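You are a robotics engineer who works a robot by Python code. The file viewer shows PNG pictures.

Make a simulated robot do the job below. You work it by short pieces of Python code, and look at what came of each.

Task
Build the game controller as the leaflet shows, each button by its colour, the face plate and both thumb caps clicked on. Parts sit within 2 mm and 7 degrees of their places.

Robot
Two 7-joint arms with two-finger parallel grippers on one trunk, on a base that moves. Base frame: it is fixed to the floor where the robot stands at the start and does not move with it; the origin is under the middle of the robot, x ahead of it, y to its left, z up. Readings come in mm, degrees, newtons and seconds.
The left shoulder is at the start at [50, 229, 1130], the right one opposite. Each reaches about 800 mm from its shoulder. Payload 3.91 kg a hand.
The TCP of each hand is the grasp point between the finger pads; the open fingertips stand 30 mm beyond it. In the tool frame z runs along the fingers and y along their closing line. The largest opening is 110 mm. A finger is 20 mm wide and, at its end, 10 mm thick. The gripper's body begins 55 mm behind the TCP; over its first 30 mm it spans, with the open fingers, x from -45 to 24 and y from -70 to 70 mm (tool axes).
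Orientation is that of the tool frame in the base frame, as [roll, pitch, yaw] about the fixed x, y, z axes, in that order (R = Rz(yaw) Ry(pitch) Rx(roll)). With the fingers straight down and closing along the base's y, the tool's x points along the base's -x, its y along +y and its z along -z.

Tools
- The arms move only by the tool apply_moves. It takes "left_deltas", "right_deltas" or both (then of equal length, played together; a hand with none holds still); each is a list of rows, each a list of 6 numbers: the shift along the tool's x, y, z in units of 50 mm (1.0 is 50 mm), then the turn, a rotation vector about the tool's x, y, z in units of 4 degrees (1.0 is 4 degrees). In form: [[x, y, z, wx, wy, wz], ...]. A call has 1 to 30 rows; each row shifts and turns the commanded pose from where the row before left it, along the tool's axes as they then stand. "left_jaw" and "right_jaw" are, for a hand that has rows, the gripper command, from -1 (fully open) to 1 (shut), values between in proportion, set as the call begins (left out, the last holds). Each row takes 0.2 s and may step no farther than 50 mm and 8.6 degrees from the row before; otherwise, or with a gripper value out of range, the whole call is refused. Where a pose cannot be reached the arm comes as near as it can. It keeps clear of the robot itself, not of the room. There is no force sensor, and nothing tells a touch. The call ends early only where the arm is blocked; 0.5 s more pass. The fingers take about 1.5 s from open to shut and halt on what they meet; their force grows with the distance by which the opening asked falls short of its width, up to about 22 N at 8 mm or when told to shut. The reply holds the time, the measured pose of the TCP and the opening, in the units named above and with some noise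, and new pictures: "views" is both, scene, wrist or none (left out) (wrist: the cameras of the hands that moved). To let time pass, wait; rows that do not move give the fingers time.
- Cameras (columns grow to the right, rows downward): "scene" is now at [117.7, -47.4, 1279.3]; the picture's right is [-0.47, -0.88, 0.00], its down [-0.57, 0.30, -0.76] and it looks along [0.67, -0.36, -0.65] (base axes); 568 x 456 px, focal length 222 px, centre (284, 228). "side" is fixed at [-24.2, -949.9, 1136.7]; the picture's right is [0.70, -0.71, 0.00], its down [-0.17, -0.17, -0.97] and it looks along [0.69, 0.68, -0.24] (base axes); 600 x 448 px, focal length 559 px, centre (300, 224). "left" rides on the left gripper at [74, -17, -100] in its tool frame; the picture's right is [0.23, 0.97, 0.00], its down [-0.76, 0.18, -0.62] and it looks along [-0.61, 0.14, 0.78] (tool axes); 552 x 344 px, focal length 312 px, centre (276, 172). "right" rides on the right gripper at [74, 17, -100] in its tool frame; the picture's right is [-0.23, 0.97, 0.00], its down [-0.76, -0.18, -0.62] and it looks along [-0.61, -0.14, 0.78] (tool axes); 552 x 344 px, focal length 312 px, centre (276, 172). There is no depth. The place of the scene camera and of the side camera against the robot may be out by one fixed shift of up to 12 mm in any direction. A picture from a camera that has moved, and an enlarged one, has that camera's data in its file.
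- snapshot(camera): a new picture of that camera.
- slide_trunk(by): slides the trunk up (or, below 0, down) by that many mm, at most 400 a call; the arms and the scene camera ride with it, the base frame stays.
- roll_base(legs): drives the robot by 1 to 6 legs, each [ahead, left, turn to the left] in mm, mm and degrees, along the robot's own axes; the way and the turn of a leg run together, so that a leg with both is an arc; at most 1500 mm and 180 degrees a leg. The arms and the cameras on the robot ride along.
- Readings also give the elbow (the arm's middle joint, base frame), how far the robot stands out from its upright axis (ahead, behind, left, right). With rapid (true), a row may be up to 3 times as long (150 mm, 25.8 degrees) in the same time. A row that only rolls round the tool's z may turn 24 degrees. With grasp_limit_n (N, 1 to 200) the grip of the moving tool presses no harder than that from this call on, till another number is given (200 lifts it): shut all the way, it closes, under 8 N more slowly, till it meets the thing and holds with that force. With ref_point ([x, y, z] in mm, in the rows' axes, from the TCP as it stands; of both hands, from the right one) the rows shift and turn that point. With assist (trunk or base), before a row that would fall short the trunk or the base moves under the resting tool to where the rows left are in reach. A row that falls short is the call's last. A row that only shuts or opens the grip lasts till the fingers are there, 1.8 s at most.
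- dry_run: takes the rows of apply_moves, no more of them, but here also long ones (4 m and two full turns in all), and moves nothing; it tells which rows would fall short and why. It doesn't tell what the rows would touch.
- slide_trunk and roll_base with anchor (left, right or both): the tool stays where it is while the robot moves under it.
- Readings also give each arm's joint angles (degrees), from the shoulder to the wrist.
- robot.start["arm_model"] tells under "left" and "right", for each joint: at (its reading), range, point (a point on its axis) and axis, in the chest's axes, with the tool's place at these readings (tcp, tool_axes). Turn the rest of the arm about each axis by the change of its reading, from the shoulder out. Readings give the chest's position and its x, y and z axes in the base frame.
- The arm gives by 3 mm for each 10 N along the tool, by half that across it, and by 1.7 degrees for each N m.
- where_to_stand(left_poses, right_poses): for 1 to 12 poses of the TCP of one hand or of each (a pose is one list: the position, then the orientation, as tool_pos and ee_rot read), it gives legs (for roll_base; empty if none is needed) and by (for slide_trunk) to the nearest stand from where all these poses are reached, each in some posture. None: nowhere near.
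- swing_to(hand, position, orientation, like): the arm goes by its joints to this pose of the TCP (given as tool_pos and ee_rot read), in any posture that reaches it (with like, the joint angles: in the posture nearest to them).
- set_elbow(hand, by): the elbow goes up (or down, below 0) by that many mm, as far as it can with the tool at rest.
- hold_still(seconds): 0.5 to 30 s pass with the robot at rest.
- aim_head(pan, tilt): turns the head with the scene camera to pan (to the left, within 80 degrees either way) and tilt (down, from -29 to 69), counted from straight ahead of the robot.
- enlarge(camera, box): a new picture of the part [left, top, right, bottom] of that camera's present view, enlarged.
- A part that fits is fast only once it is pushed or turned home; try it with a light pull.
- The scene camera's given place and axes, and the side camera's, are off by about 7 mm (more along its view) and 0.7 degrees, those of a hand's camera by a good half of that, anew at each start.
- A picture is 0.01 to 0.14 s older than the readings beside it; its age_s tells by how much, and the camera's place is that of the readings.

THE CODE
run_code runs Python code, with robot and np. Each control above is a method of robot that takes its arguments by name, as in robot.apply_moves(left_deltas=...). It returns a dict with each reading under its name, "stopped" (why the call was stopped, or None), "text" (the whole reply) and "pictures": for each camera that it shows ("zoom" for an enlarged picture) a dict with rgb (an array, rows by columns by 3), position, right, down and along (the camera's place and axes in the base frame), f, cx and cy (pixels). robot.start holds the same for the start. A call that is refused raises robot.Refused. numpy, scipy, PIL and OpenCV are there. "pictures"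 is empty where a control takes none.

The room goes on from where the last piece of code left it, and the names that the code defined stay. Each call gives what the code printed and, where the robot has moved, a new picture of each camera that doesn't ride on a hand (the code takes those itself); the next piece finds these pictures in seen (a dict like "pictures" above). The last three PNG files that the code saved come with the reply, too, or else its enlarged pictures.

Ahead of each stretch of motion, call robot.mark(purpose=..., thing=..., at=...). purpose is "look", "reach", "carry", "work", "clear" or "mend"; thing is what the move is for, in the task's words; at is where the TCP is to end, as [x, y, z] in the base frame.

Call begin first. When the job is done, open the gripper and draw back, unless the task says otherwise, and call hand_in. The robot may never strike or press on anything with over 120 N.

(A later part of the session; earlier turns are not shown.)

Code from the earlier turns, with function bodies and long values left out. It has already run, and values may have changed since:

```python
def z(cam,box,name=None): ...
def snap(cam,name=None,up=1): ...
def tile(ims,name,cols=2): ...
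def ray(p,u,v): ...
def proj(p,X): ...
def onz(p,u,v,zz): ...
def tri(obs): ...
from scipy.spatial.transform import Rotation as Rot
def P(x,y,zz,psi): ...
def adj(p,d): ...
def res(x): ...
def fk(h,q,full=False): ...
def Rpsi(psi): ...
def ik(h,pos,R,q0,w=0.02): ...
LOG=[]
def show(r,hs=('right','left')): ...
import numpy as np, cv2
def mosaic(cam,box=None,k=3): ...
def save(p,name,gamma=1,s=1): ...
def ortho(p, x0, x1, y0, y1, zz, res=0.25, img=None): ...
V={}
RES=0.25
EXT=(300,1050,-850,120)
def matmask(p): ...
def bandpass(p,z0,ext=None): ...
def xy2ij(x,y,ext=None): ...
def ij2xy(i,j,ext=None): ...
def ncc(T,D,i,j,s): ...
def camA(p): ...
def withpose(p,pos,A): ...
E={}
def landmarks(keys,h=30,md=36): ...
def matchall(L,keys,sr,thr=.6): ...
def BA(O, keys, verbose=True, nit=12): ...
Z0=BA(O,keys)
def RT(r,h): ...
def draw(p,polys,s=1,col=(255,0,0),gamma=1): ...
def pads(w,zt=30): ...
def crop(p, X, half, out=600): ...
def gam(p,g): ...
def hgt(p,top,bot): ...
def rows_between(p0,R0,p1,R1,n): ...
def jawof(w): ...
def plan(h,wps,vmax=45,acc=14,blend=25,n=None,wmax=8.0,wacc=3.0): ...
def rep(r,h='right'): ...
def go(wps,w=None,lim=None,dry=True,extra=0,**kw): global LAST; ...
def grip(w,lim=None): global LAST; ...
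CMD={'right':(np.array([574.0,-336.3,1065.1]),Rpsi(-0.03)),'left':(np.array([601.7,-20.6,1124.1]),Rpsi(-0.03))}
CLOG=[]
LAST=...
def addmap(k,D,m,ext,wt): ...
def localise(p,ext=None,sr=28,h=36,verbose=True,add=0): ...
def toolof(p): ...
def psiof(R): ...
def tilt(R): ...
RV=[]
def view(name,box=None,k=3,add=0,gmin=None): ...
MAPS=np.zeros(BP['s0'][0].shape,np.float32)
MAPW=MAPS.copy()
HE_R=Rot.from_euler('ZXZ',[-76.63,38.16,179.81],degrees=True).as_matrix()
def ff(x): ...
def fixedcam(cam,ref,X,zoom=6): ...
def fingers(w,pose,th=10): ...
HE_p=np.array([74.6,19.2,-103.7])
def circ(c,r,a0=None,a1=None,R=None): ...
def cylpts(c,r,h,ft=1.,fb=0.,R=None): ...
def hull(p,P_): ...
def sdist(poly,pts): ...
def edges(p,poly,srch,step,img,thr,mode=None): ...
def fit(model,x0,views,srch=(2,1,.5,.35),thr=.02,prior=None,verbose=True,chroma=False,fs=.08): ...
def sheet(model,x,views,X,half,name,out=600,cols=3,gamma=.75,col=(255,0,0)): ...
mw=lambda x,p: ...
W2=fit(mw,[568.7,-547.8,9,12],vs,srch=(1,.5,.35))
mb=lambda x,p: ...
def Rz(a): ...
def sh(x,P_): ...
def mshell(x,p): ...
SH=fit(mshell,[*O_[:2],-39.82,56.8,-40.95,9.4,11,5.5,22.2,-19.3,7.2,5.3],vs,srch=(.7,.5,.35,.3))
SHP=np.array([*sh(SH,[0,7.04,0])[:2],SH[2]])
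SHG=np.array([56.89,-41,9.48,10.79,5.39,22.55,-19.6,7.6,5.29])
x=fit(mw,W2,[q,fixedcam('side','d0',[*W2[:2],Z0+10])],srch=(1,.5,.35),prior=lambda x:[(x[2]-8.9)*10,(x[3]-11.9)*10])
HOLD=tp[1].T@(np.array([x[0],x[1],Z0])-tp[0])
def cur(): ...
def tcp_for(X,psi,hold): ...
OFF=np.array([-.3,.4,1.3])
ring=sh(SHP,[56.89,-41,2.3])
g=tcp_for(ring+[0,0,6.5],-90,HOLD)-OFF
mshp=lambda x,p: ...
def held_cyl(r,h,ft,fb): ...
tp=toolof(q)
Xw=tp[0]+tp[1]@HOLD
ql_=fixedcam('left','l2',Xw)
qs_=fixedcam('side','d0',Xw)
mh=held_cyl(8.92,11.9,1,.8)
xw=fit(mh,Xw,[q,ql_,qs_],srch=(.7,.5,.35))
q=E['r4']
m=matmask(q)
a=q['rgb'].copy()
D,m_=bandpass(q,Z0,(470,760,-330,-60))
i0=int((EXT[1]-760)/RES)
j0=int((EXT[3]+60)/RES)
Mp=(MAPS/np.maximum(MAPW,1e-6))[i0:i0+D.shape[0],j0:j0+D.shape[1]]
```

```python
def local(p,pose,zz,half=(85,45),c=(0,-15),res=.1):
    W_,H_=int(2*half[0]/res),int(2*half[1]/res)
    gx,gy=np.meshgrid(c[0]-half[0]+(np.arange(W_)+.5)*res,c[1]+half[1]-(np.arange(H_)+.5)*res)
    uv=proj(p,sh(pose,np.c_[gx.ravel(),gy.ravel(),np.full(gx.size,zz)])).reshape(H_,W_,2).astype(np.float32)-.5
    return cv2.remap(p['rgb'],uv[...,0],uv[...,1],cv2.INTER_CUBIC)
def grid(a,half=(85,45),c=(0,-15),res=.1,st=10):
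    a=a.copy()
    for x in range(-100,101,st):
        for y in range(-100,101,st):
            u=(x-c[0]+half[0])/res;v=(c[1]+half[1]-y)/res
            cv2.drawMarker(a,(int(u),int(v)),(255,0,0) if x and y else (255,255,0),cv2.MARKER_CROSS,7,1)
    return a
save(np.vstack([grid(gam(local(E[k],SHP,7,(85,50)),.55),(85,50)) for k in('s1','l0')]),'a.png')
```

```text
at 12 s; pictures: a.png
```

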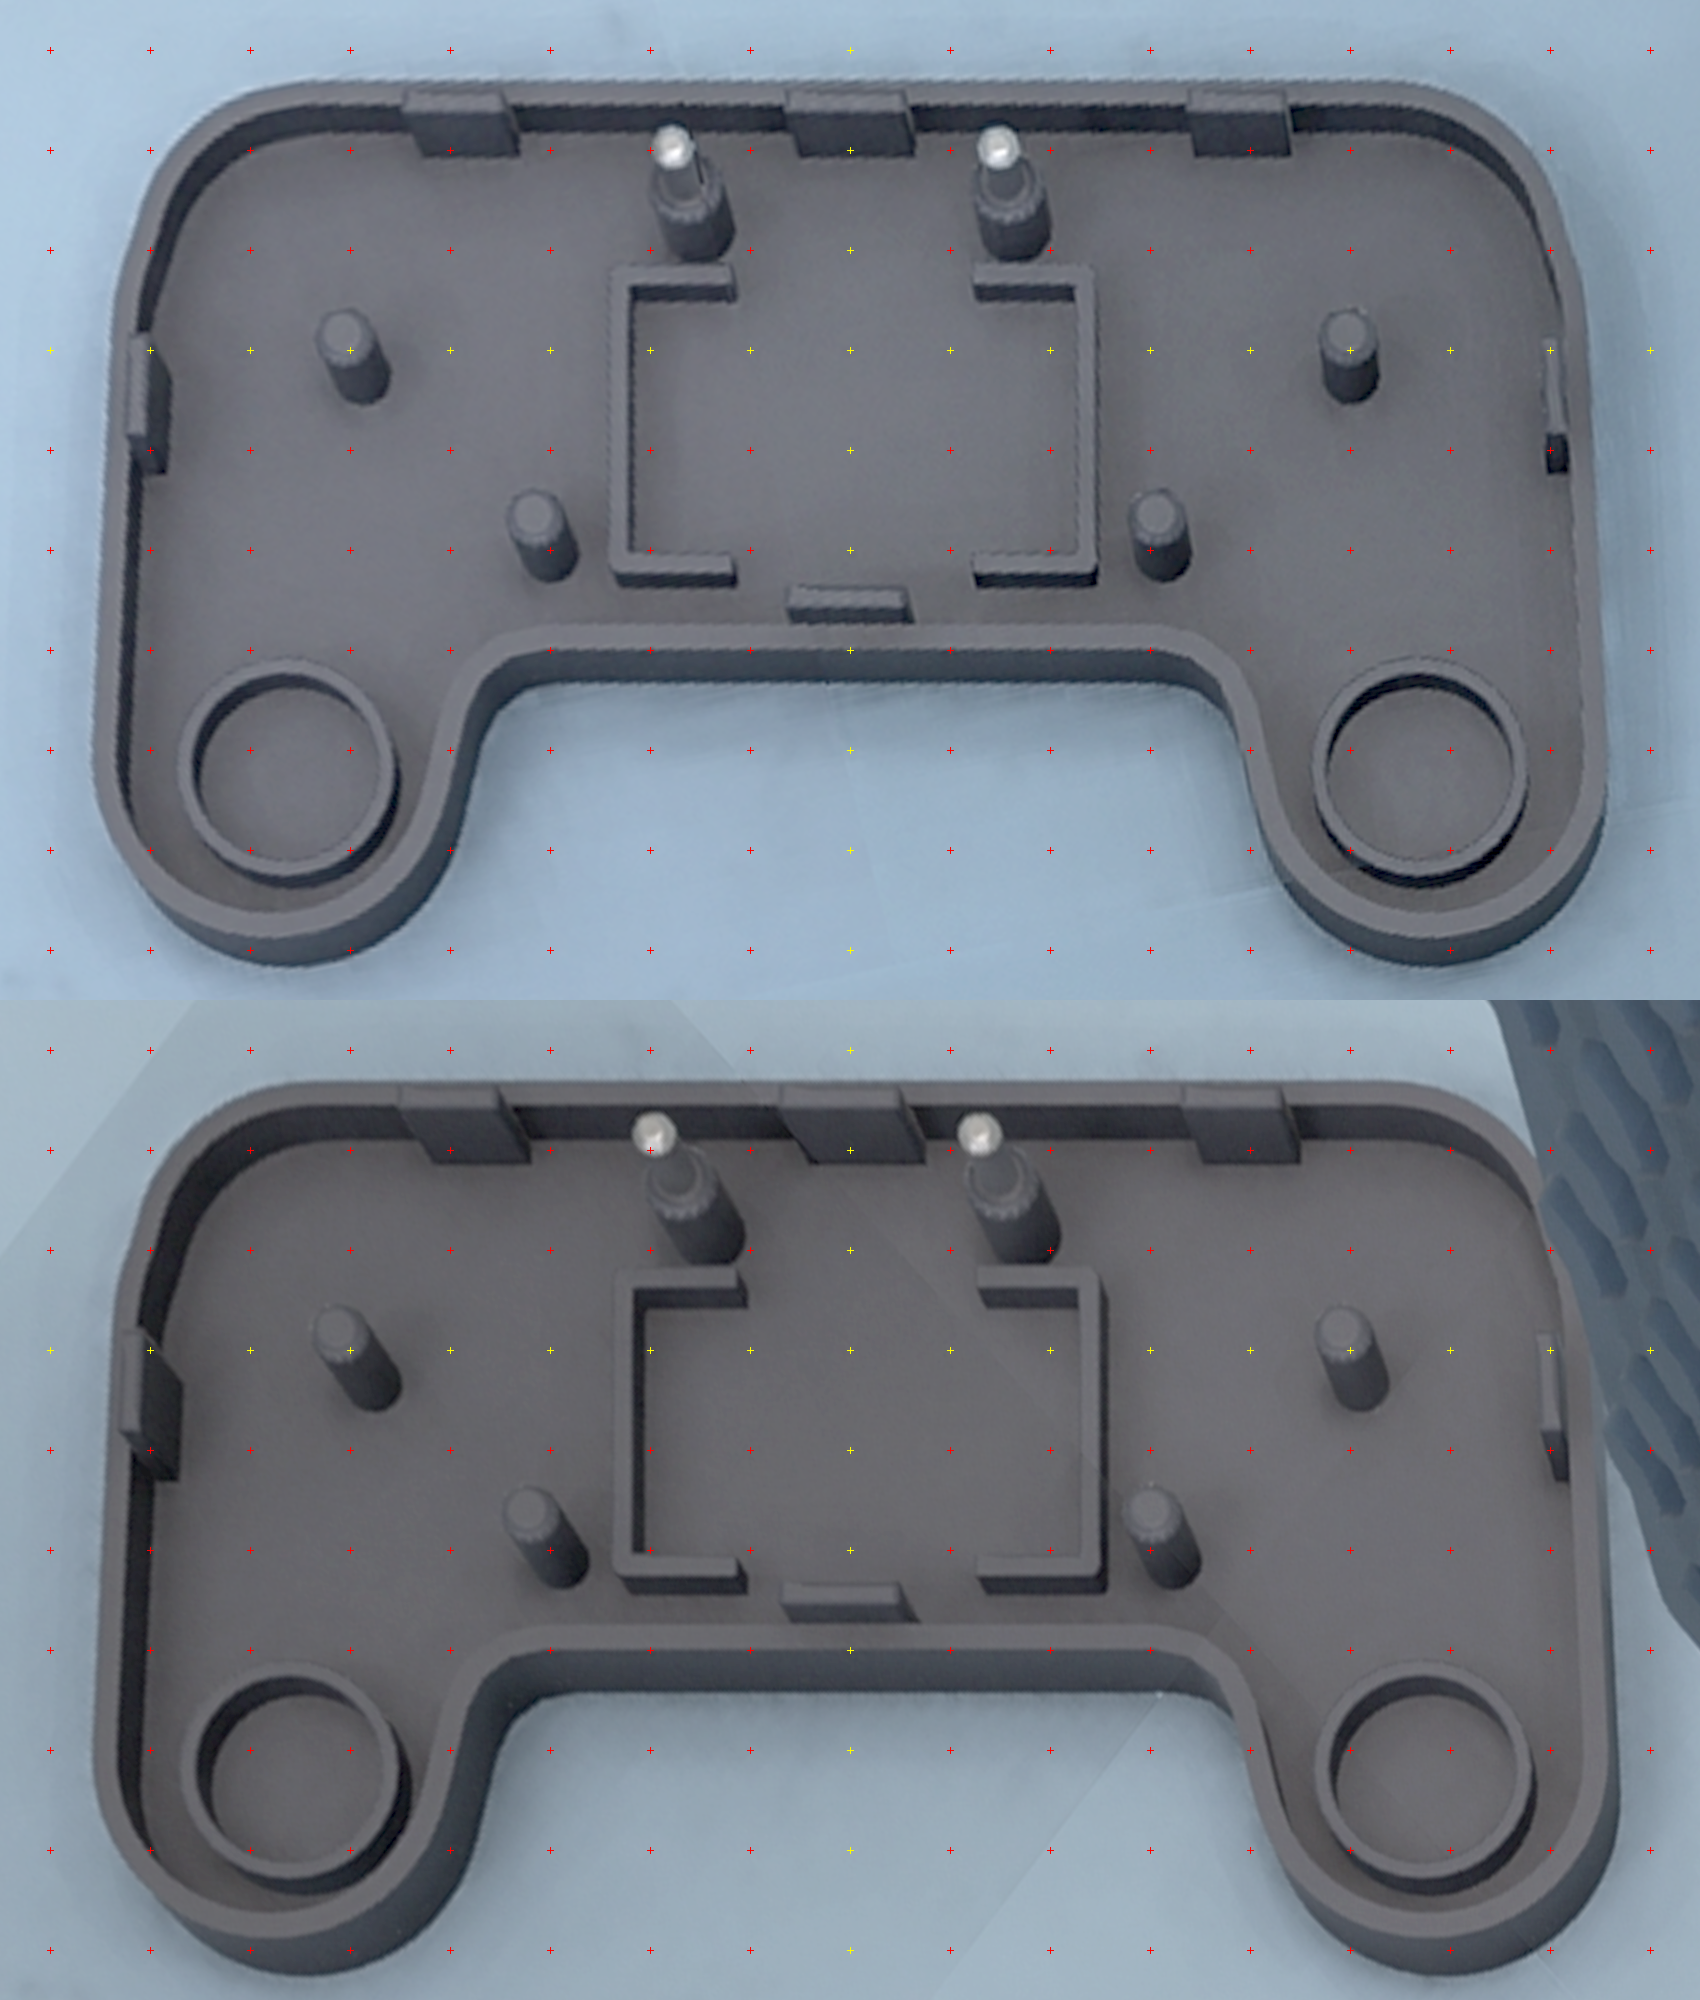

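```python
src7='''
from scipy.interpolate import CubicSpline
OUT0=np.array([(0,27),(20,27),(40,27),(48,27),(53,27),(58,26.4),(63,24.2),(67,21),(70,16.5),(71.8,11),(73.2,5),(73.9,0),(74.3,-10),(74.8,-25),(75.3,-35),(75.6,-40),(75.4,-44),(73.6,-49),(70,-54),(65,-57.4),(58,-58.8),(52,-57.8),(46.5,-54.3),(42.8,-49),(41,-43),(39.6,-38),(38.3,-34.2),(35.7,-31.4),(31,-30),(27,-30),(20,-30),(0,-30)],float)
def mkspl(C):
    F_=np.vstack([C,C[-2::-1]*[-1,1]]);B=np.vstack([OUT0,OUT0[-2::-1]*[-1,1]]);S=np.r_[0,np.cumsum(np.linalg.norm(np.diff(B,axis=0),axis=1))]
    return CubicSpline(S,F_,bc_type='periodic'),S
_s,_S=mkspl(OUT0);_t=_s(_S[:len(OUT0)],1);_t/=np.linalg.norm(_t,axis=1)[:,None];OUTN=np.c_[-_t[:,1],_t[:,0]]
def outline(d,off=0,zz=0,step=.7):
    s_,S=mkspl(OUT0+OUTN*np.array(d)[:,None]);u=np.arange(0,S[-1],step);t_=s_(u,1);t_/=np.linalg.norm(t_,axis=1)[:,None];n=np.c_[-t_[:,1],t_[:,0]]
    Z_=np.zeros((len(u),1));return np.c_[s_(u)+n*off,Z_+zz],np.c_[t_,Z_],np.c_[n,Z_]
def seg(a,b,step=.7,trim=.6):
    a,b=np.array(a,float),np.array(b,float);l=np.linalg.norm(b-a);t_=(b-a)/l;u=np.linspace(trim,l-trim,max(2,int(round(l/step))) if not isinstance(step,int) else step)
    return a+u[:,None]*t_,np.tile(t_,(len(u),1)),np.zeros((len(u),3))
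def cir(c,r,n=72,side=0):
    a=np.arange(n)*2*np.pi/n;e=np.c_[np.cos(a),np.sin(a),0*a];return np.array(c,float)+r*e,np.c_[-e[:,1],e[:,0],0*a],e*side
def cat(L_): return tuple(np.vstack([l[i] for l in L_]) for i in range(3))
def noN(m): return m[0],m[1],m[2]*0
def xf(m,p,R): return m[0]@R.T+p,m[1]@R.T,m[2]@R.T
def pose3(x,zz=None): return np.array([x[0],x[1],Z0 if zz is None else zz]),Rz(x[2]-90)
def boxp(x,y,zz): return np.array([[a,b,c] for a in x for b in y for c in zz],float)
def handocc(tp,w):
    o=[boxp((-46,25),(-78,78),(-85,-54))]
    for s_ in(-1,1):o+=[boxp((-10.8,10.8),(s_*(w/2-.3),s_*(w/2+11.3)),(0,30.4)),boxp((-12,12),(s_*(w/2-.3),s_*(w/2+16.5)),(-56,3))]
    return [b@tp[1].T+tp[0] for b in o]
def visible(p,m,occ):
    P_,T_,N_=m;v=p['position']-P_;v/=np.linalg.norm(v,axis=1)[:,None]
    ok=(np.linalg.norm(N_,axis=1)<.5)|((N_*v).sum(1)>.08);uv=proj(p,P_);H_,W_=p['rgb'].shape[:2]
    ok&=(uv[:,0]>4)&(uv[:,1]>4)&(uv[:,0]<W_-4)&(uv[:,1]<H_-4)
    from scipy.spatial import ConvexHull
    for B in occ:
        eq=ConvexHull(B).equations;a=P_@eq[:,:3].T+eq[:,3];b=v@eq[:,:3].T
        with np.errstate(all='ignore'):t_=-a/b
        lo=np.where(b<0,t_,-1e9).max(1);hi=np.where(b>0,t_,1e9).min(1)
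        ok&=~((lo<hi)&(hi>1.0)&(lo<np.linalg.norm(p['position']-P_,axis=1)))
    return ok
def fit2(fn,x0,views,occ=None,srch=(1.2,.7,.4,.3),thr=.012,prior=None,verbose=True,fs=.08,wts=None):
    x=np.array(x0,float);imgs=[cv2.GaussianBlur((p['rgb'].astype(np.float32)/255)**.7*2.55,(0,0),.8) for p in views]
    wts=wts or [1]*len(views)
    for sm in srch:
        Ed=[]
        for i,img in enumerate(imgs):
            p,m=fn(x,i);ok=visible(p,m,(occ(x,i) if callable(occ) else occ) or []);I=np.nonzero(ok)[0]
            if len(I)==0:Ed.append((I,np.zeros((0,2)),np.zeros((0,2)),np.zeros(0)));continue
            P_,T_=m[0][I],m[1][I];c=proj(p,P_);tn=proj(p,P_+.1*T_)-c;tn/=np.linalg.norm(tn,axis=1)[:,None]+1e-12;n=np.c_[tn[:,1],-tn[:,0]]
            k=p['f']/((P_-p['position'])@p['along']);sp=max(sm*np.median(k),1.5);o=np.arange(-sp-1,sp+1.01,.5);o-=o.mean();pr=0
            for a in(-.2,0,.2):
                G=(c+(a*k)[:,None]*tn)[:,None]+o[None,:,None]*n[:,None]-.5
                pr=pr+cv2.remap(img,G[...,0].astype(np.float32),G[...,1].astype(np.float32),cv2.INTER_LINEAR,borderMode=cv2.BORDER_REPLICATE)/3
            g=np.linalg.norm(pr[:,2:]-pr[:,:-2],axis=2);o=o[1:-1];j=(g*np.exp(-.5*(o/(sp*1.2))**2)).argmax(1);ii=np.arange(len(c))
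            ok=(j>0)&(j<len(o)-1)&(g[ii,j]>thr);j=np.clip(j,1,len(o)-2);den=g[ii,j-1]-2*g[ii,j]+g[ii,j+1];ok&=den<0
            dj=np.clip(.5*(g[ii,j-1]-g[ii,j+1])/np.minimum(den,-1e-9),-1,1);e=c+(o[j]+.5*dj)[:,None]*n
            Ed.append((I[ok],e[ok],n[ok]/k[ok,None],np.clip(g[ii,j][ok]/(4*thr),0,1)))
        def f(x,split=False):
            o=[]
            for i,(I,e,n,w) in enumerate(Ed):
                p,m=fn(x,i);r=((proj(p,m[0][I])-e)*n).sum(1);o.append(r if split else r*w*wts[i])
            if split:return o
            if prior is not None:o.append(np.array(prior(x),float))
            return np.concatenate(o)
        n_=sum(len(e[0]) for e in Ed);cc=max(fs,sm/4)
        for it in range(4):
            r=f(x);J=np.array([(f(x+1e-3*np.eye(len(x))[a])-r)/1e-3 for a in range(len(x))]).T
            w=np.ones(len(r));w[:n_]=1/(1+(r[:n_]/cc)**2);Hh=J.T@(J*w[:,None])+1e-6*np.eye(len(x));x=x-np.linalg.solve(Hh,J.T@(w*r))
    if verbose:print('fit2',x if len(x)<16 else x[:8],'sd',(np.sqrt(np.diag(np.linalg.inv(Hh)))*.15)[:8],[(len(o),round(float(np.median(np.abs(o))),3) if len(o) else 0,round(float(np.mean(np.abs(o)<.15)),2) if len(o) else 0) for o in f(x,True)])
    return x
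def dots(p,ms,gamma=.7,occ=None,cols=((255,0,0),(0,255,0),(255,255,0),(255,0,255))):
    a=gam(p,gamma).copy()
    for m,c in zip(ms,cols):
        ok=visible(p,m,occ or [])
        for u in proj(p,m[0][ok])-.5:cv2.circle(a,(int(round(u[0]*16)),int(round(u[1]*16))),12,c,-1,cv2.LINE_AA,4)
    return a
def camadj(p,d,about):
    R=Rot.from_rotvec(np.radians(d[3:6])).as_matrix();return withpose(p,about+R@(p['position']-about)+d[:3],R@camA(p))
'''
exec(src7)
def shell_model(g,d,inner=True,rings=(-1,1),bay=True):
    a,b,ri,ro,h,bx,by0,by1,bh,H_,tw=g;L_=[noN(outline(d,0,H_)),outline(d,0,0)]
    if inner:
        m=noN(outline(d,-tw,H_));x_,y_=np.abs(m[0][:,0]),m[0][:,1]
        ok=~(((x_<9)|((x_>31)&(x_<47)))&(y_>20))&~((x_>65)&(y_>-14)&(y_<4))&~((x_<9)&(y_<-20));L_.append(tuple(c[ok] for c in m))
    for s_ in(-1,1):
        if s_ in rings:L_+=[cir([s_*a,b,h],ri),cir([s_*a,b,h],ro)]
        if bay:
            L_+=[seg([s_*bx,by0,bh],[s_*bx,by1,bh],36),seg([s_*(bx+1.8),by0,bh],[s_*(bx+1.8),by1,bh],36)]
            for y,dy in((by0,-1.8),(by1,1.8)):L_+=[seg([s_*bx,y,bh],[s_*12.5,y,bh],14),seg([s_*bx,y+dy,bh],[s_*12.5,y+dy,bh],14)]
    return cat(L_)
E['r4c']=E['r4'];tp4=toolof(E['r4'])
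vs=[E[k] for k in('s1','l0','d0','l2','r1','r4')]
nO=len(OUT0)
def fn(x,i):
    p=vs[i] if i<5 else camadj(vs[i],x[-6:],tp4[0]+[0,0,-30])
    return p,xf(shell_model(x[3:14],x[14:14+nO]),*pose3(x))
oc=handocc(tp4,17.3)+[cylpts(Xw,9.6,12.5)]
x=fit2(fn,np.r_[SHP,SHG,7,2.4,np.zeros(nO),np.zeros(6)],vs,occ=lambda x,i:oc if i==5 else [],prior=lambda x:np.r_[(x[4]+41)*10,x[14:14+nO]*.1,x[-3:]*.5],wts=[1,1,.6,1,1,1])
print(x[:14],x[14:14+nO],x[-6:])
SHP=x[:3].copy();SHG2=x[3:14].copy();OUTD=x[14:14+nO].copy();q=fn(x,5)[0];E['r4']=q
tp=toolof(q);Xw=tp[0]+tp[1]@HOLD;ring=sh(SHP,[SHG2[0],SHG2[1],2.3]);print('tool',tp[0]-cur(),tilt(tp[1]),psiof(tp[1]),'err',Xw-ring)
save(dots(q,[fn(x,5)[1]],.6,oc),'a.png');save(dots(crop(E['s1'],sh(SHP,[0,-15,5]),(95,65),1500),[fn(x,0)[1]],.6),'b.png')
```

```text
fit2 [ 613.7  -131.87  -39.84   56.89  -41.      9.46   10.79    5.34] sd [0.01 0.01 0.   0.01 0.01 0.01 0.01 0.02] [(1962, 0.044, 0.9), (2012, 0.035, 0.94), (1815, 0.091, 0.71), (1940, 0.03, 0.86), (677, 0.05, 0.91), (856, 0.021, 0.96)]
[ 613.7  -131.87  -39.84   56.89  -41.      9.46   10.79    5.34   22.52  -19.58    7.6     5.23    6.92    2.43] [ 0.03  0.02  0.02  0.02  0.    0.02  0.19  0.11  0.09  0.15  0.36  0.04  0.09  0.31  0.29  0.17  0.07  0.16 -0.01 -0.16 -0.11 -0.11  0.23  0.71
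  1.01  0.78  0.77  0.41 -0.01 -0.15 -0.13 -0.14] [ 0.19  0.06  0.19  0.13  0.16 -0.09]
tool [-0.3  -0.64  1.83] [-0.03  0.05] -89.94021891597738 err [-0.06 -1.    7.03]
at 12 s; pictures: a.png, b.png
```

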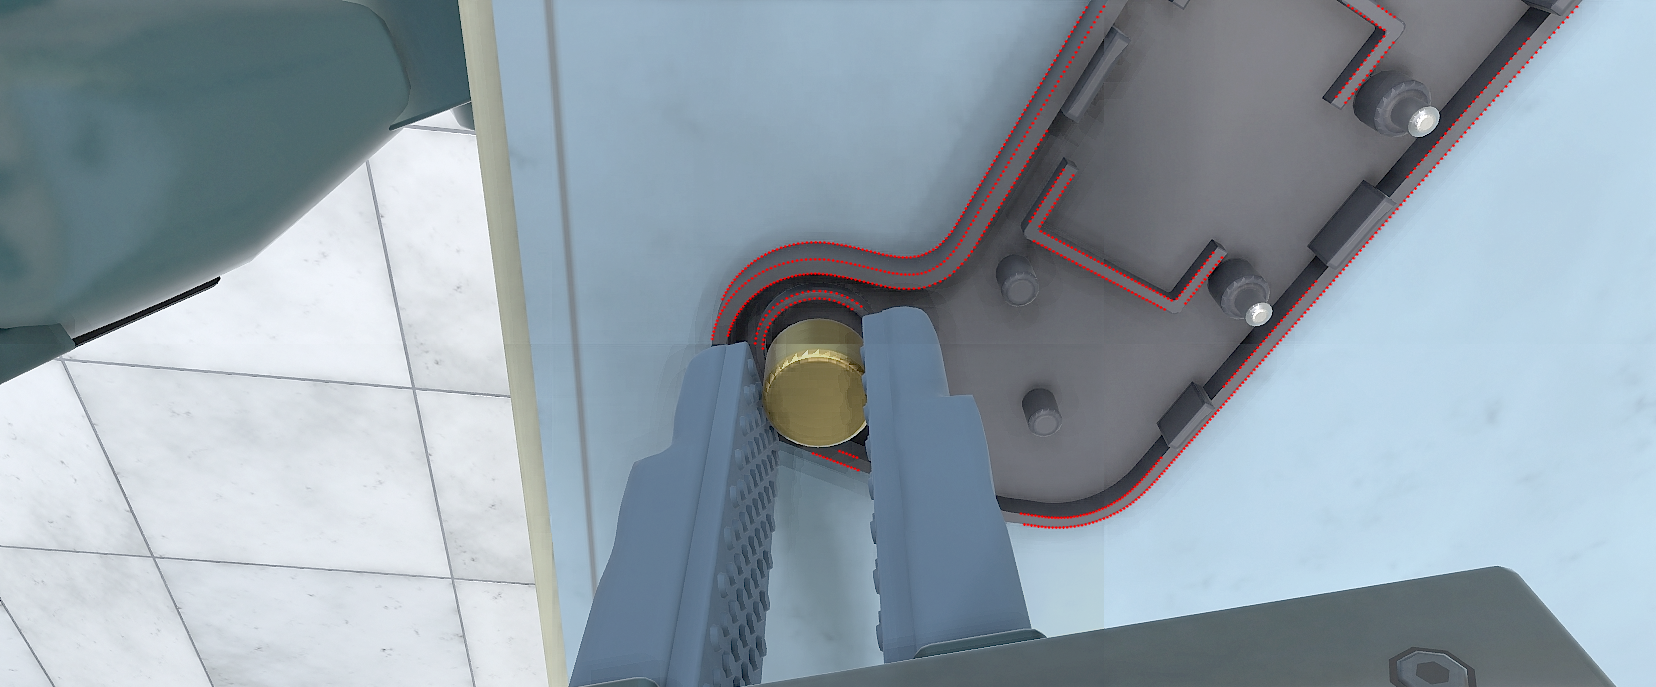

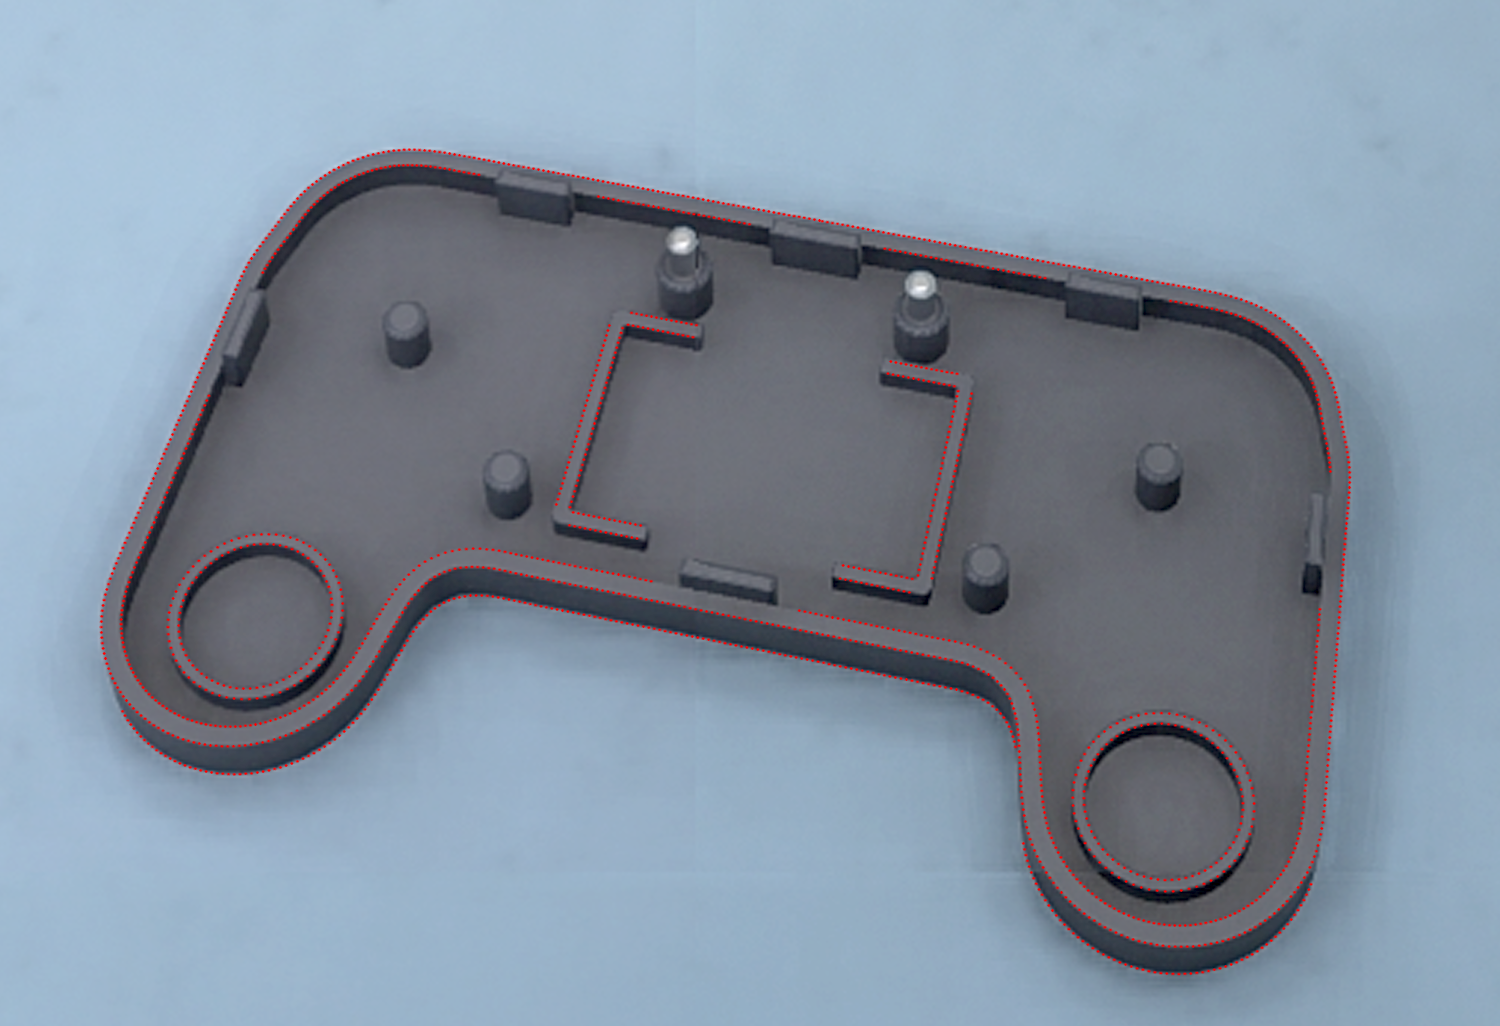

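```python
src8='''
def shellview(name,extra_occ=None,model=None,box=None,k=3,srch=(2,1,.5,.3),pose=None):
    p=mosaic('right',box,k);cp_,cR=CMD['right'];cp_=cp_+OFF;q=withpose(p,cp_+cR@HE_p,cR@HE_R);w=LAST['right_gripper_width']
    m=xf(model if model is not None else SM,*pose3(SHP if pose is None else pose));ab=cp_+[0,0,-30]
    def oc(x,i):
        tp=toolof(camadj(q,x,ab));return handocc(tp,w)+[b@tp[1].T+tp[0] for b in (extra_occ or [])]+FIXOCC()
    x=fit2(lambda x,i:(camadj(q,x,ab),m),np.zeros(6),[q],occ=oc,srch=srch,prior=lambda x:np.r_[x[:3]*.05,x[3:]*1.])
    q=camadj(q,x,ab);E[name]=q;V[name]=p;q['occ']=oc(x*0,0);vp,vR=toolof(q)
    print('vis tool',vp,'psi %.2f'%psiof(vR),'tilt',tilt(vR),'| vis-cmd',vp-CMD['right'][0],np.degrees(Rot.from_matrix(vR@cR.T).as_rotvec()))
    RV.append(dict(name=name,cam=(q['position'].copy(),camA(q)),read=RT(LAST,'right'),cmd=CMD['right'],q=np.array(LAST['right_joint angles']),w=w));return q
def leftview(tp,model=None,extra=None):
    c=sh(SHP,[0,-15,5]);p0=E['l2'];uv=(proj(p0,c)-[p0['cx'],p0['cy']])/6+[276,172]
    p=mosaic('left',[uv[0]-46,uv[1]-57,uv[0]+46,uv[1]+57],6);q=withpose(p,p0['position'],camA(p0));m=xf(model if model is not None else SM,*pose3(SHP))
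    oc=handocc(tp,LAST['right_gripper_width'])+(extra or [])+FIXOCC()
    x=fit2(lambda x,i:(camadj(q,x,q['position']),m),np.zeros(6),[q],occ=oc,srch=(2,1,.5,.35),prior=lambda x:np.r_[x[:3]*.2,x[3:]*1.5],verbose=False)
    return camadj(q,x,q['position'])
def cylsil(p,c,r,h,ft,fb,R=None,n=90):
    P_=hull(p,cylpts(c,r,h,ft,fb,R));S=np.r_[0,np.cumsum(np.linalg.norm(np.diff(proj(p,P_),axis=0),axis=1))];u=np.linspace(0,S[-1],n,endpoint=False)
    I=lambda u:np.array([np.interp(u%S[-1],S,P_[:,j]) for j in range(3)]).T
    A=I(u);T_=I(u+S[-1]/200)-I(u-S[-1]/200);T_/=np.linalg.norm(T_,axis=1)[:,None];return A,T_,A*0
def fitcyl(views,c,dims,occ,srch=(.8,.5,.3),wts=None,R=None,zs=.02):
    ms=[cylsil(p,c,*dims,R=R) for p in views]
    x=fit2(lambda x,i:(views[i],(ms[i][0]+x,ms[i][1],ms[i][2])),np.zeros(3),views,occ=occ,srch=srch,wts=wts,prior=lambda x:x*[.02,.02,zs]);return np.array(c)+x
'''
exec(src8)
FIXOCC=lambda:[]
SM=shell_model(SHG2,OUTD);WD=(8.92,11.9,1,.8)
OFF=tp[0]-cur()
lq=leftview(tp);sq=fixedcam('side','d0',Xw)
Xw2=fitcyl([q,lq,sq],Xw,WD,handocc(tp,17.3),wts=[1,.7,.7]);print('err',Xw2-ring);HOLD=tp[1].T@(Xw2-tp[0]);print(HOLD)
err=Xw2-ring
robot.mark(purpose='carry',thing='first weight',at=list(cur()-err))
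go([(cur()-[err[0],err[1],err[2]-3.9],-90)],n=2)
q=shellview('r5',[cylpts(HOLD,9.6,-12.5,0,0)]);tp=toolof(q);Xw=tp[0]+tp[1]@HOLD;print('err',Xw-ring)
lq=leftview(tp);sq=fixedcam('side','d0',Xw)
Xw2=fitcyl([q,lq,sq],Xw,WD,handocc(tp,17.3),wts=[1,.7,.7]);print('err',Xw2-ring)
tile([dots(crop(p,Xw,(22,16),800),[cylsil(p,Xw2,*WD),xf(SM,*pose3(SHP))],.6) for p in(q,lq,sq)],'a.png')
```

```text
fit2 [0.06 0.32 0.26] sd [0.03 0.03 0.04] [(53, 0.031, 1.0), (56, 0.114, 0.62), (56, 0.089, 0.82)]
err [ 0.01 -0.68  7.29]
[-0.04 -0.18 35.25]
2 rows right read [ 544.9 -148.5  842.9] [-179.9, 0.1, 89.9] w 17.3 | read-cmd [-1.37  0.15 -0.27] [-0.1  0.1 -0.1] | q [45.5, 49.6, -65.3, 135.3, -117.3, 101.0, -13.3] elb [462.3, -432.7, 982.7] chest z 1128.6 t 12.5 stopped None
fit2 [-0.63 -0.18 -0.53  0.06  0.04  0.06] sd [0.01 0.03 0.06 0.03 0.04 0.02] [(858, 0.019, 0.97)]
vis tool [ 545.36 -149.5   844.48] psi -89.94 tilt [-0.04  0.06] | vis-cmd [-0.92 -0.85  1.31] [0.06 0.04 0.06]
err [-0.62 -0.2   3.37]
fit2 [ 0.   -0.02 -0.05] sd [0.03 0.04 0.04] [(53, 0.038, 1.0), (56, 0.071, 0.75), (57, 0.145, 0.54)]
err [-0.62 -0.23  3.32]
at 13 s; pictures: scene, side, a.png
```

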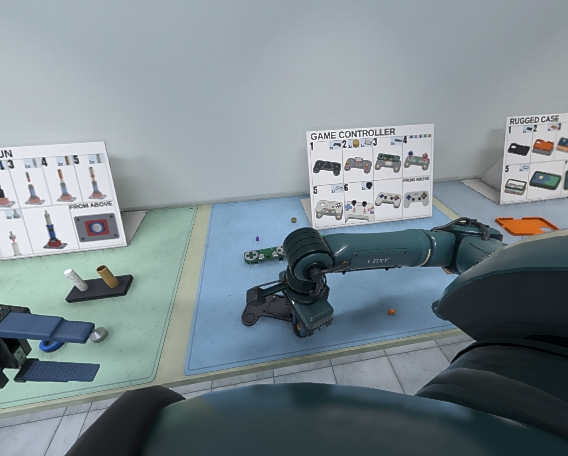

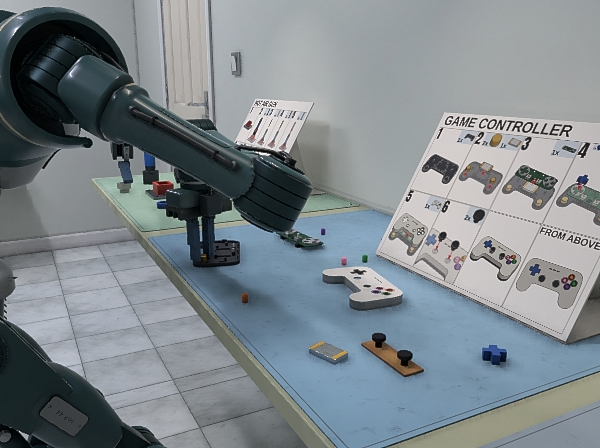

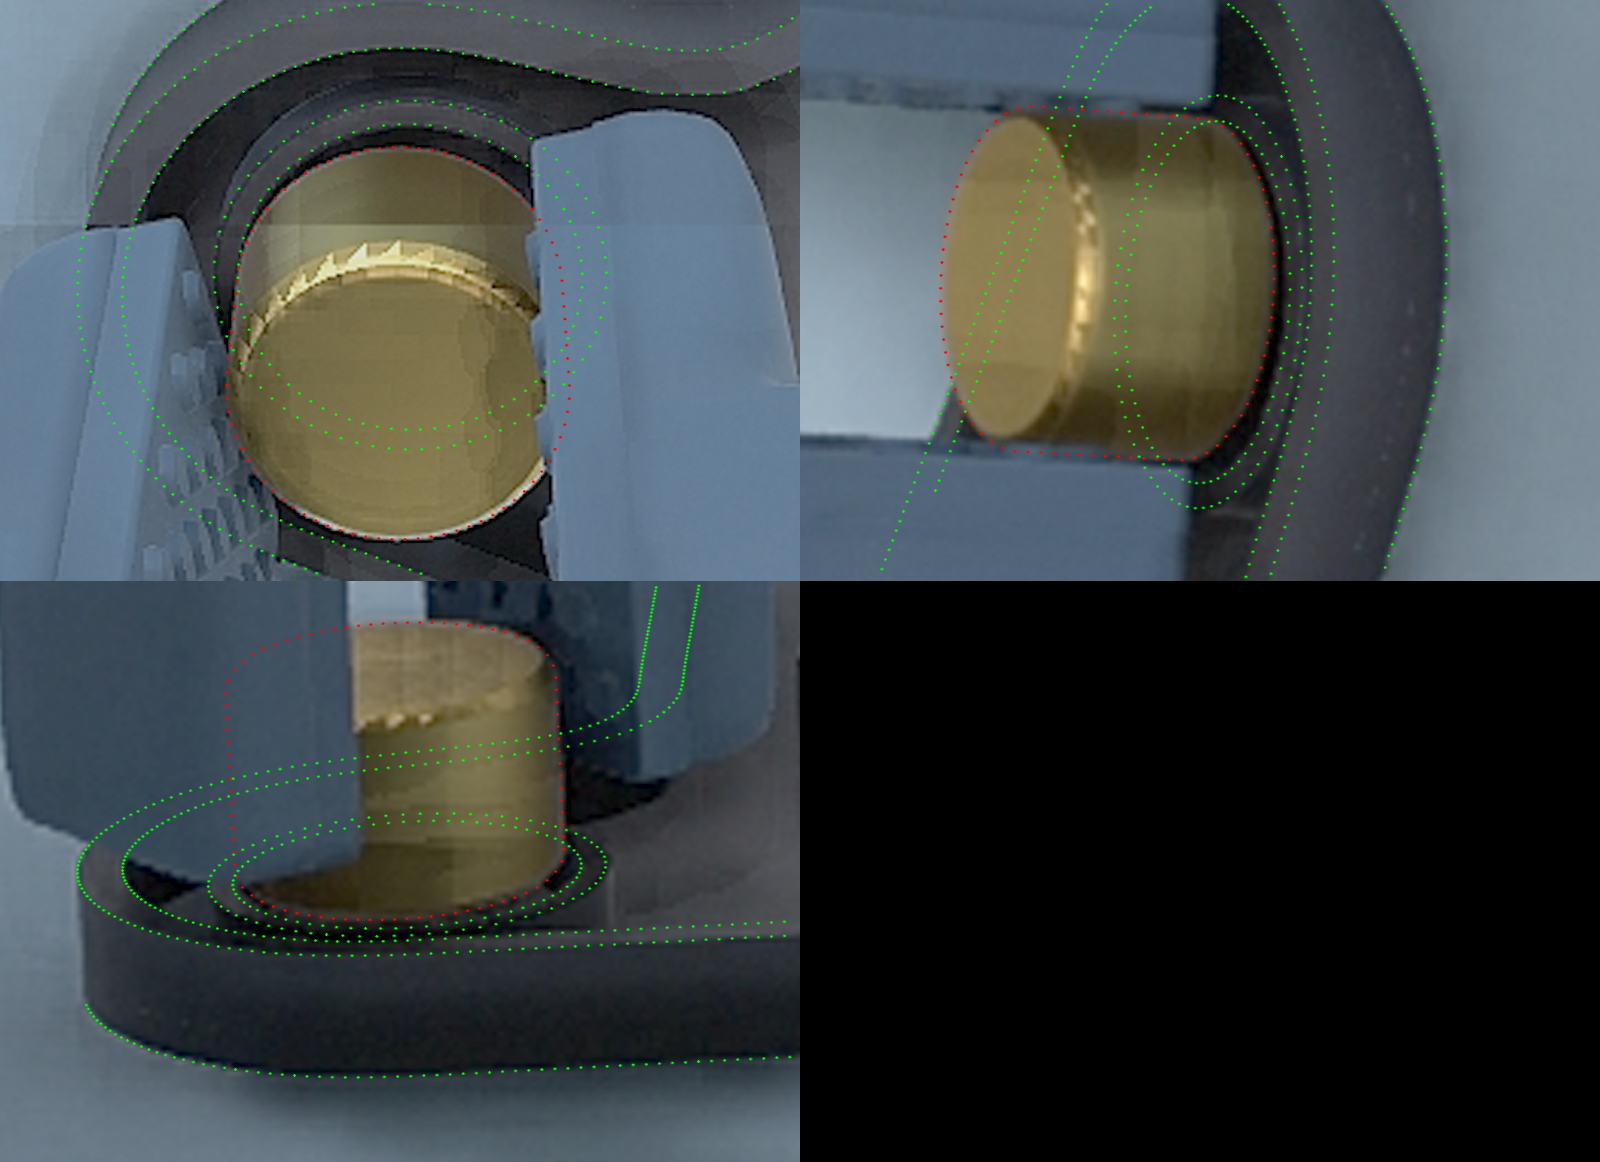

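```python
def steps(ds,w=None,lim=None):
    # explicit world-frame steps (dx,dy,dz[,dpsi])
    global LAST
    p,R=CMD['right'];rows=[]
    for d in ds:
        rv=np.zeros(3) if len(d)==3 else (np.array([0,0,d[3]],float) if len(d)==4 else np.array(d[3:],float))
        rows.append([float(v) for v in np.r_[R.T@np.array(d[:3],float)/50,R.T@rv/4]]);p=p+np.array(d[:3]);R=Rot.from_rotvec(np.radians(rv)).as_matrix()@R
    a=dict(right_deltas=rows)
    if w is not None:a['right_jaw']=jawof(w)
    if lim is not None:a['grasp_limit_n']=lim
    r=robot.apply_moves(**a);CMD['right']=(p,R);LAST=r;LOG.append(r);CLOG.append((len(LOG)-1,(p,R)));rep(r)
    if r['stopped']:print(r['text']);raise RuntimeError('stopped')
    return r
OFF=tp[0]-cur();err=Xw2-ring
steps([(-err[0],-err[1],0),(0,0,-1.2),(0,0,-1.2),(0,0,-.7)])
q=shellview('r6',[cylpts(HOLD,9.6,-12.5,0,0)]);tp=toolof(q);Xw=tp[0]+tp[1]@HOLD;print('err',Xw-ring)
lq=leftview(tp);sq=fixedcam('side','d0',Xw)
Xw2=fitcyl([q,lq,sq],Xw,WD,handocc(tp,17.3),wts=[1,.7,.7]);print('err',Xw2-ring)
tile([dots(crop(p,Xw,(22,16),800),[cylsil(p,Xw2,*WD),xf(SM,*pose3(SHP))],.6) for p in(q,lq,sq)],'a.png')
```

```text
right read [ 547.2 -148.3  839.6] [-179.8, 0.1, 90.0] w 17.3 | read-cmd [ 0.31  0.12 -0.47] [-0.1  0.2 -0. ] | q [45.4, 49.4, -65.6, 134.8, -117.7, 100.8, -13.6] elb [459.4, -435.1, 986.1] chest z 1128.6 t 13.5 stopped None
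fit2 [0.56 0.29 0.59 0.08 0.08 0.15] sd [0.01 0.03 0.06 0.03 0.04 0.02] [(856, 0.021, 0.96)]
vis tool [ 546.58 -149.03  841.96] psi -89.85 tilt [-0.08  0.08] | vis-cmd [-0.31 -0.6   1.89] [0.08 0.08 0.15]
err [0.57 0.28 0.86]
fit2 [ 0.01 -0.04  0.05] sd [0.04 0.04 0.04] [(47, 0.042, 0.85), (55, 0.141, 0.55), (48, 0.125, 0.62)]
err [0.58 0.24 0.9 ]
at 14 s; pictures: scene, side, a.png
```

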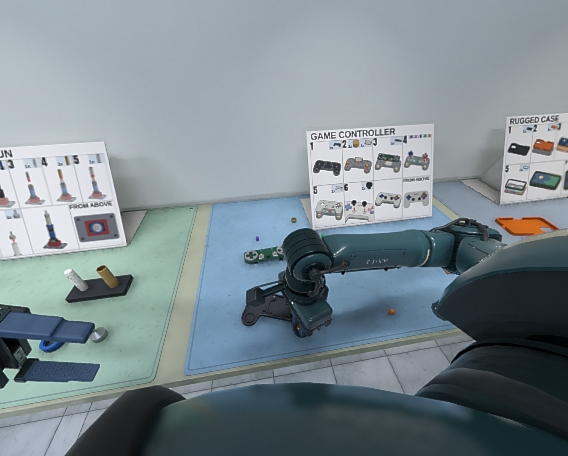

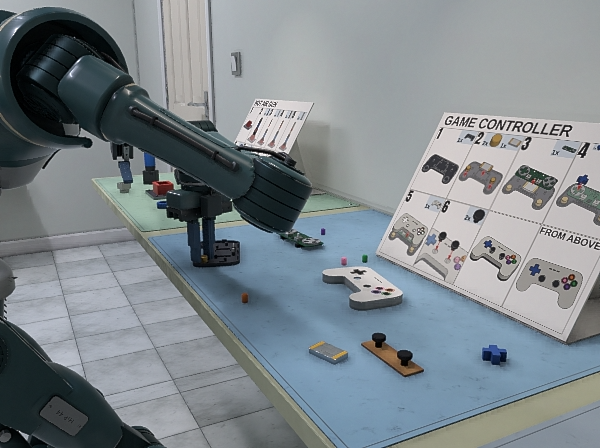

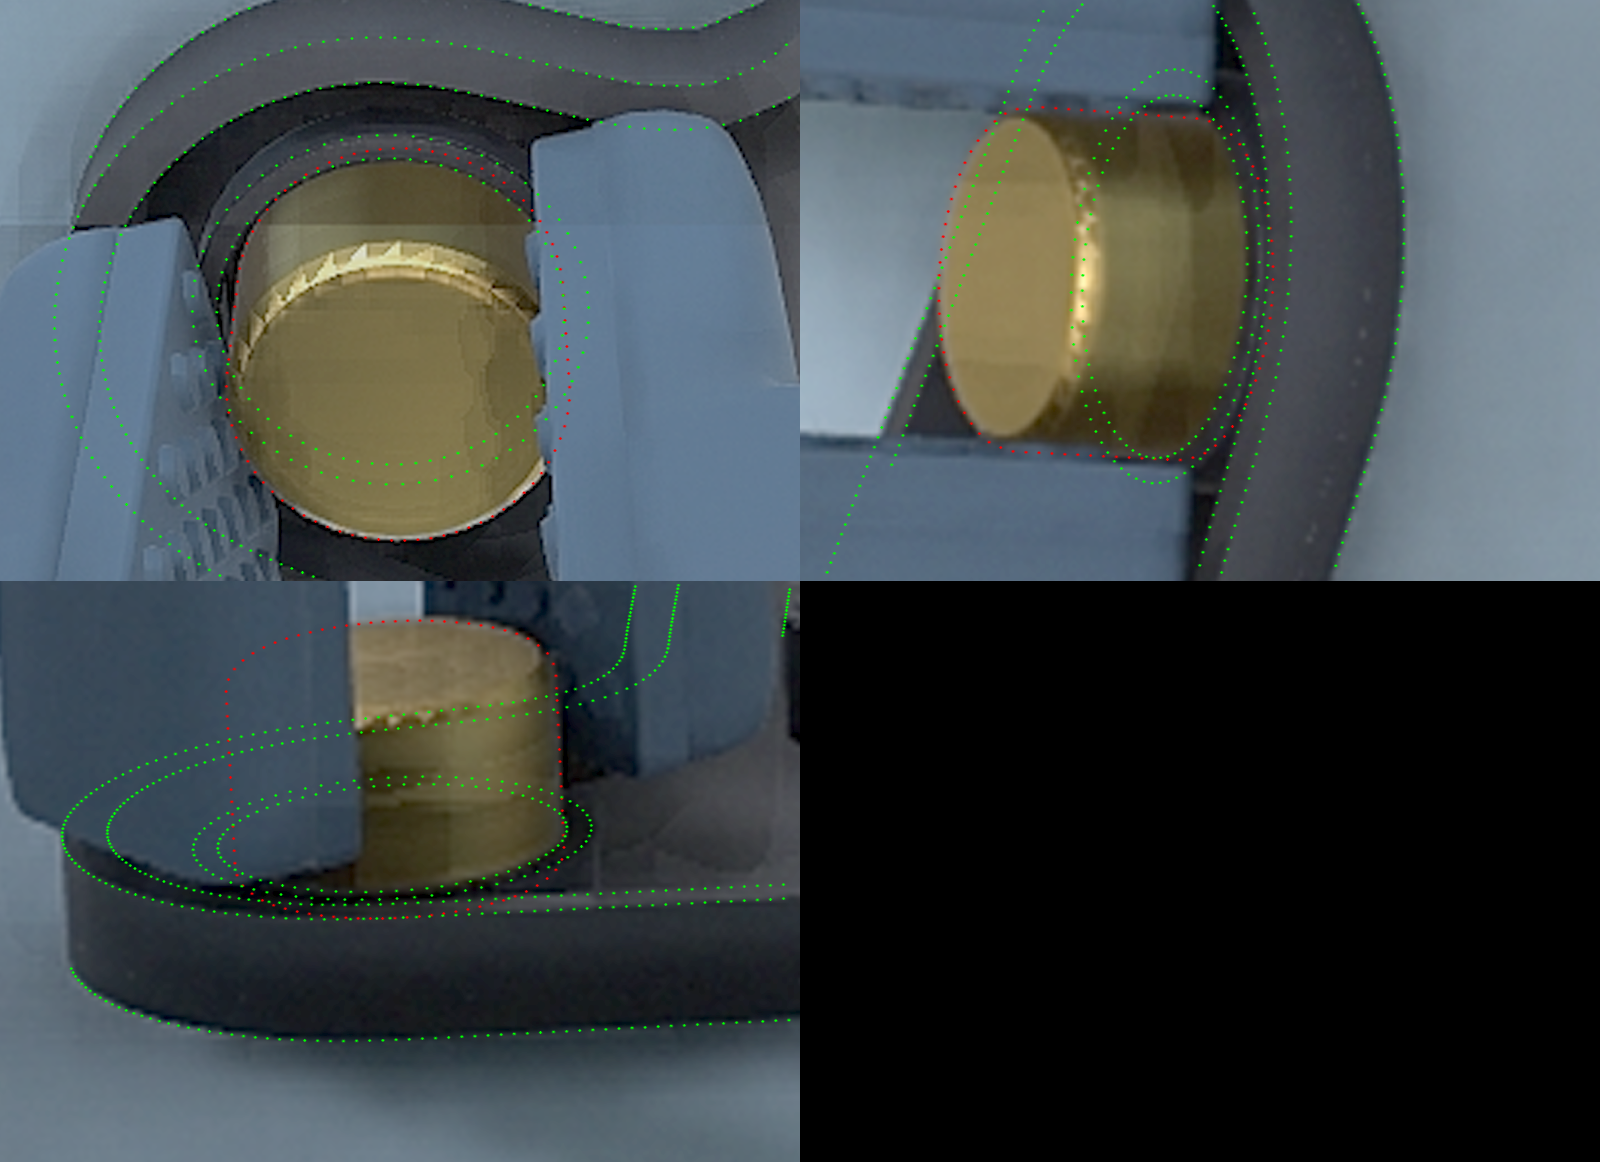

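```python
steps([(-.4,-.2,-.6)])
robot.mark(purpose='clear',thing='first weight',at=list(cur()))
grip(28)
a=z('scene',[290,115,385,191]);b=z('scene',[280,170,375,246]);c=z('side',[400,95,500,170]);d=z('side',[140,110,270,275])
LZ=[a,b,c,d];tile(LZ,'a.png')
print(LAST['chest position'])
```

```text
right read [ 546.1 -148.6  839. ] [-179.9, 0.1, 90.0] w 17.3 | read-cmd [-0.39  0.02 -0.47] [-0.1  0.1 -0. ] | q [45.3, 49.4, -65.6, 134.7, -117.9, 100.7, -13.7] elb [459.4, -435.1, 986.1] chest z 1128.6 t 13.9 stopped None
right read [ 546.1 -148.6  838.9] [-179.8, 0.1, 90.0] w 28.0 | read-cmd [-0.39  0.02 -0.57] [-0.1  0.2 -0. ] | q [45.3, 49.4, -65.6, 134.7, -117.9, 100.7, -13.7] elb [459.4, -435.1, 986.1] chest z 1128.6 t 14.5 stopped None
[251.8, 20.9, 1128.6]
at 15 s; pictures: scene, side, a.png
```

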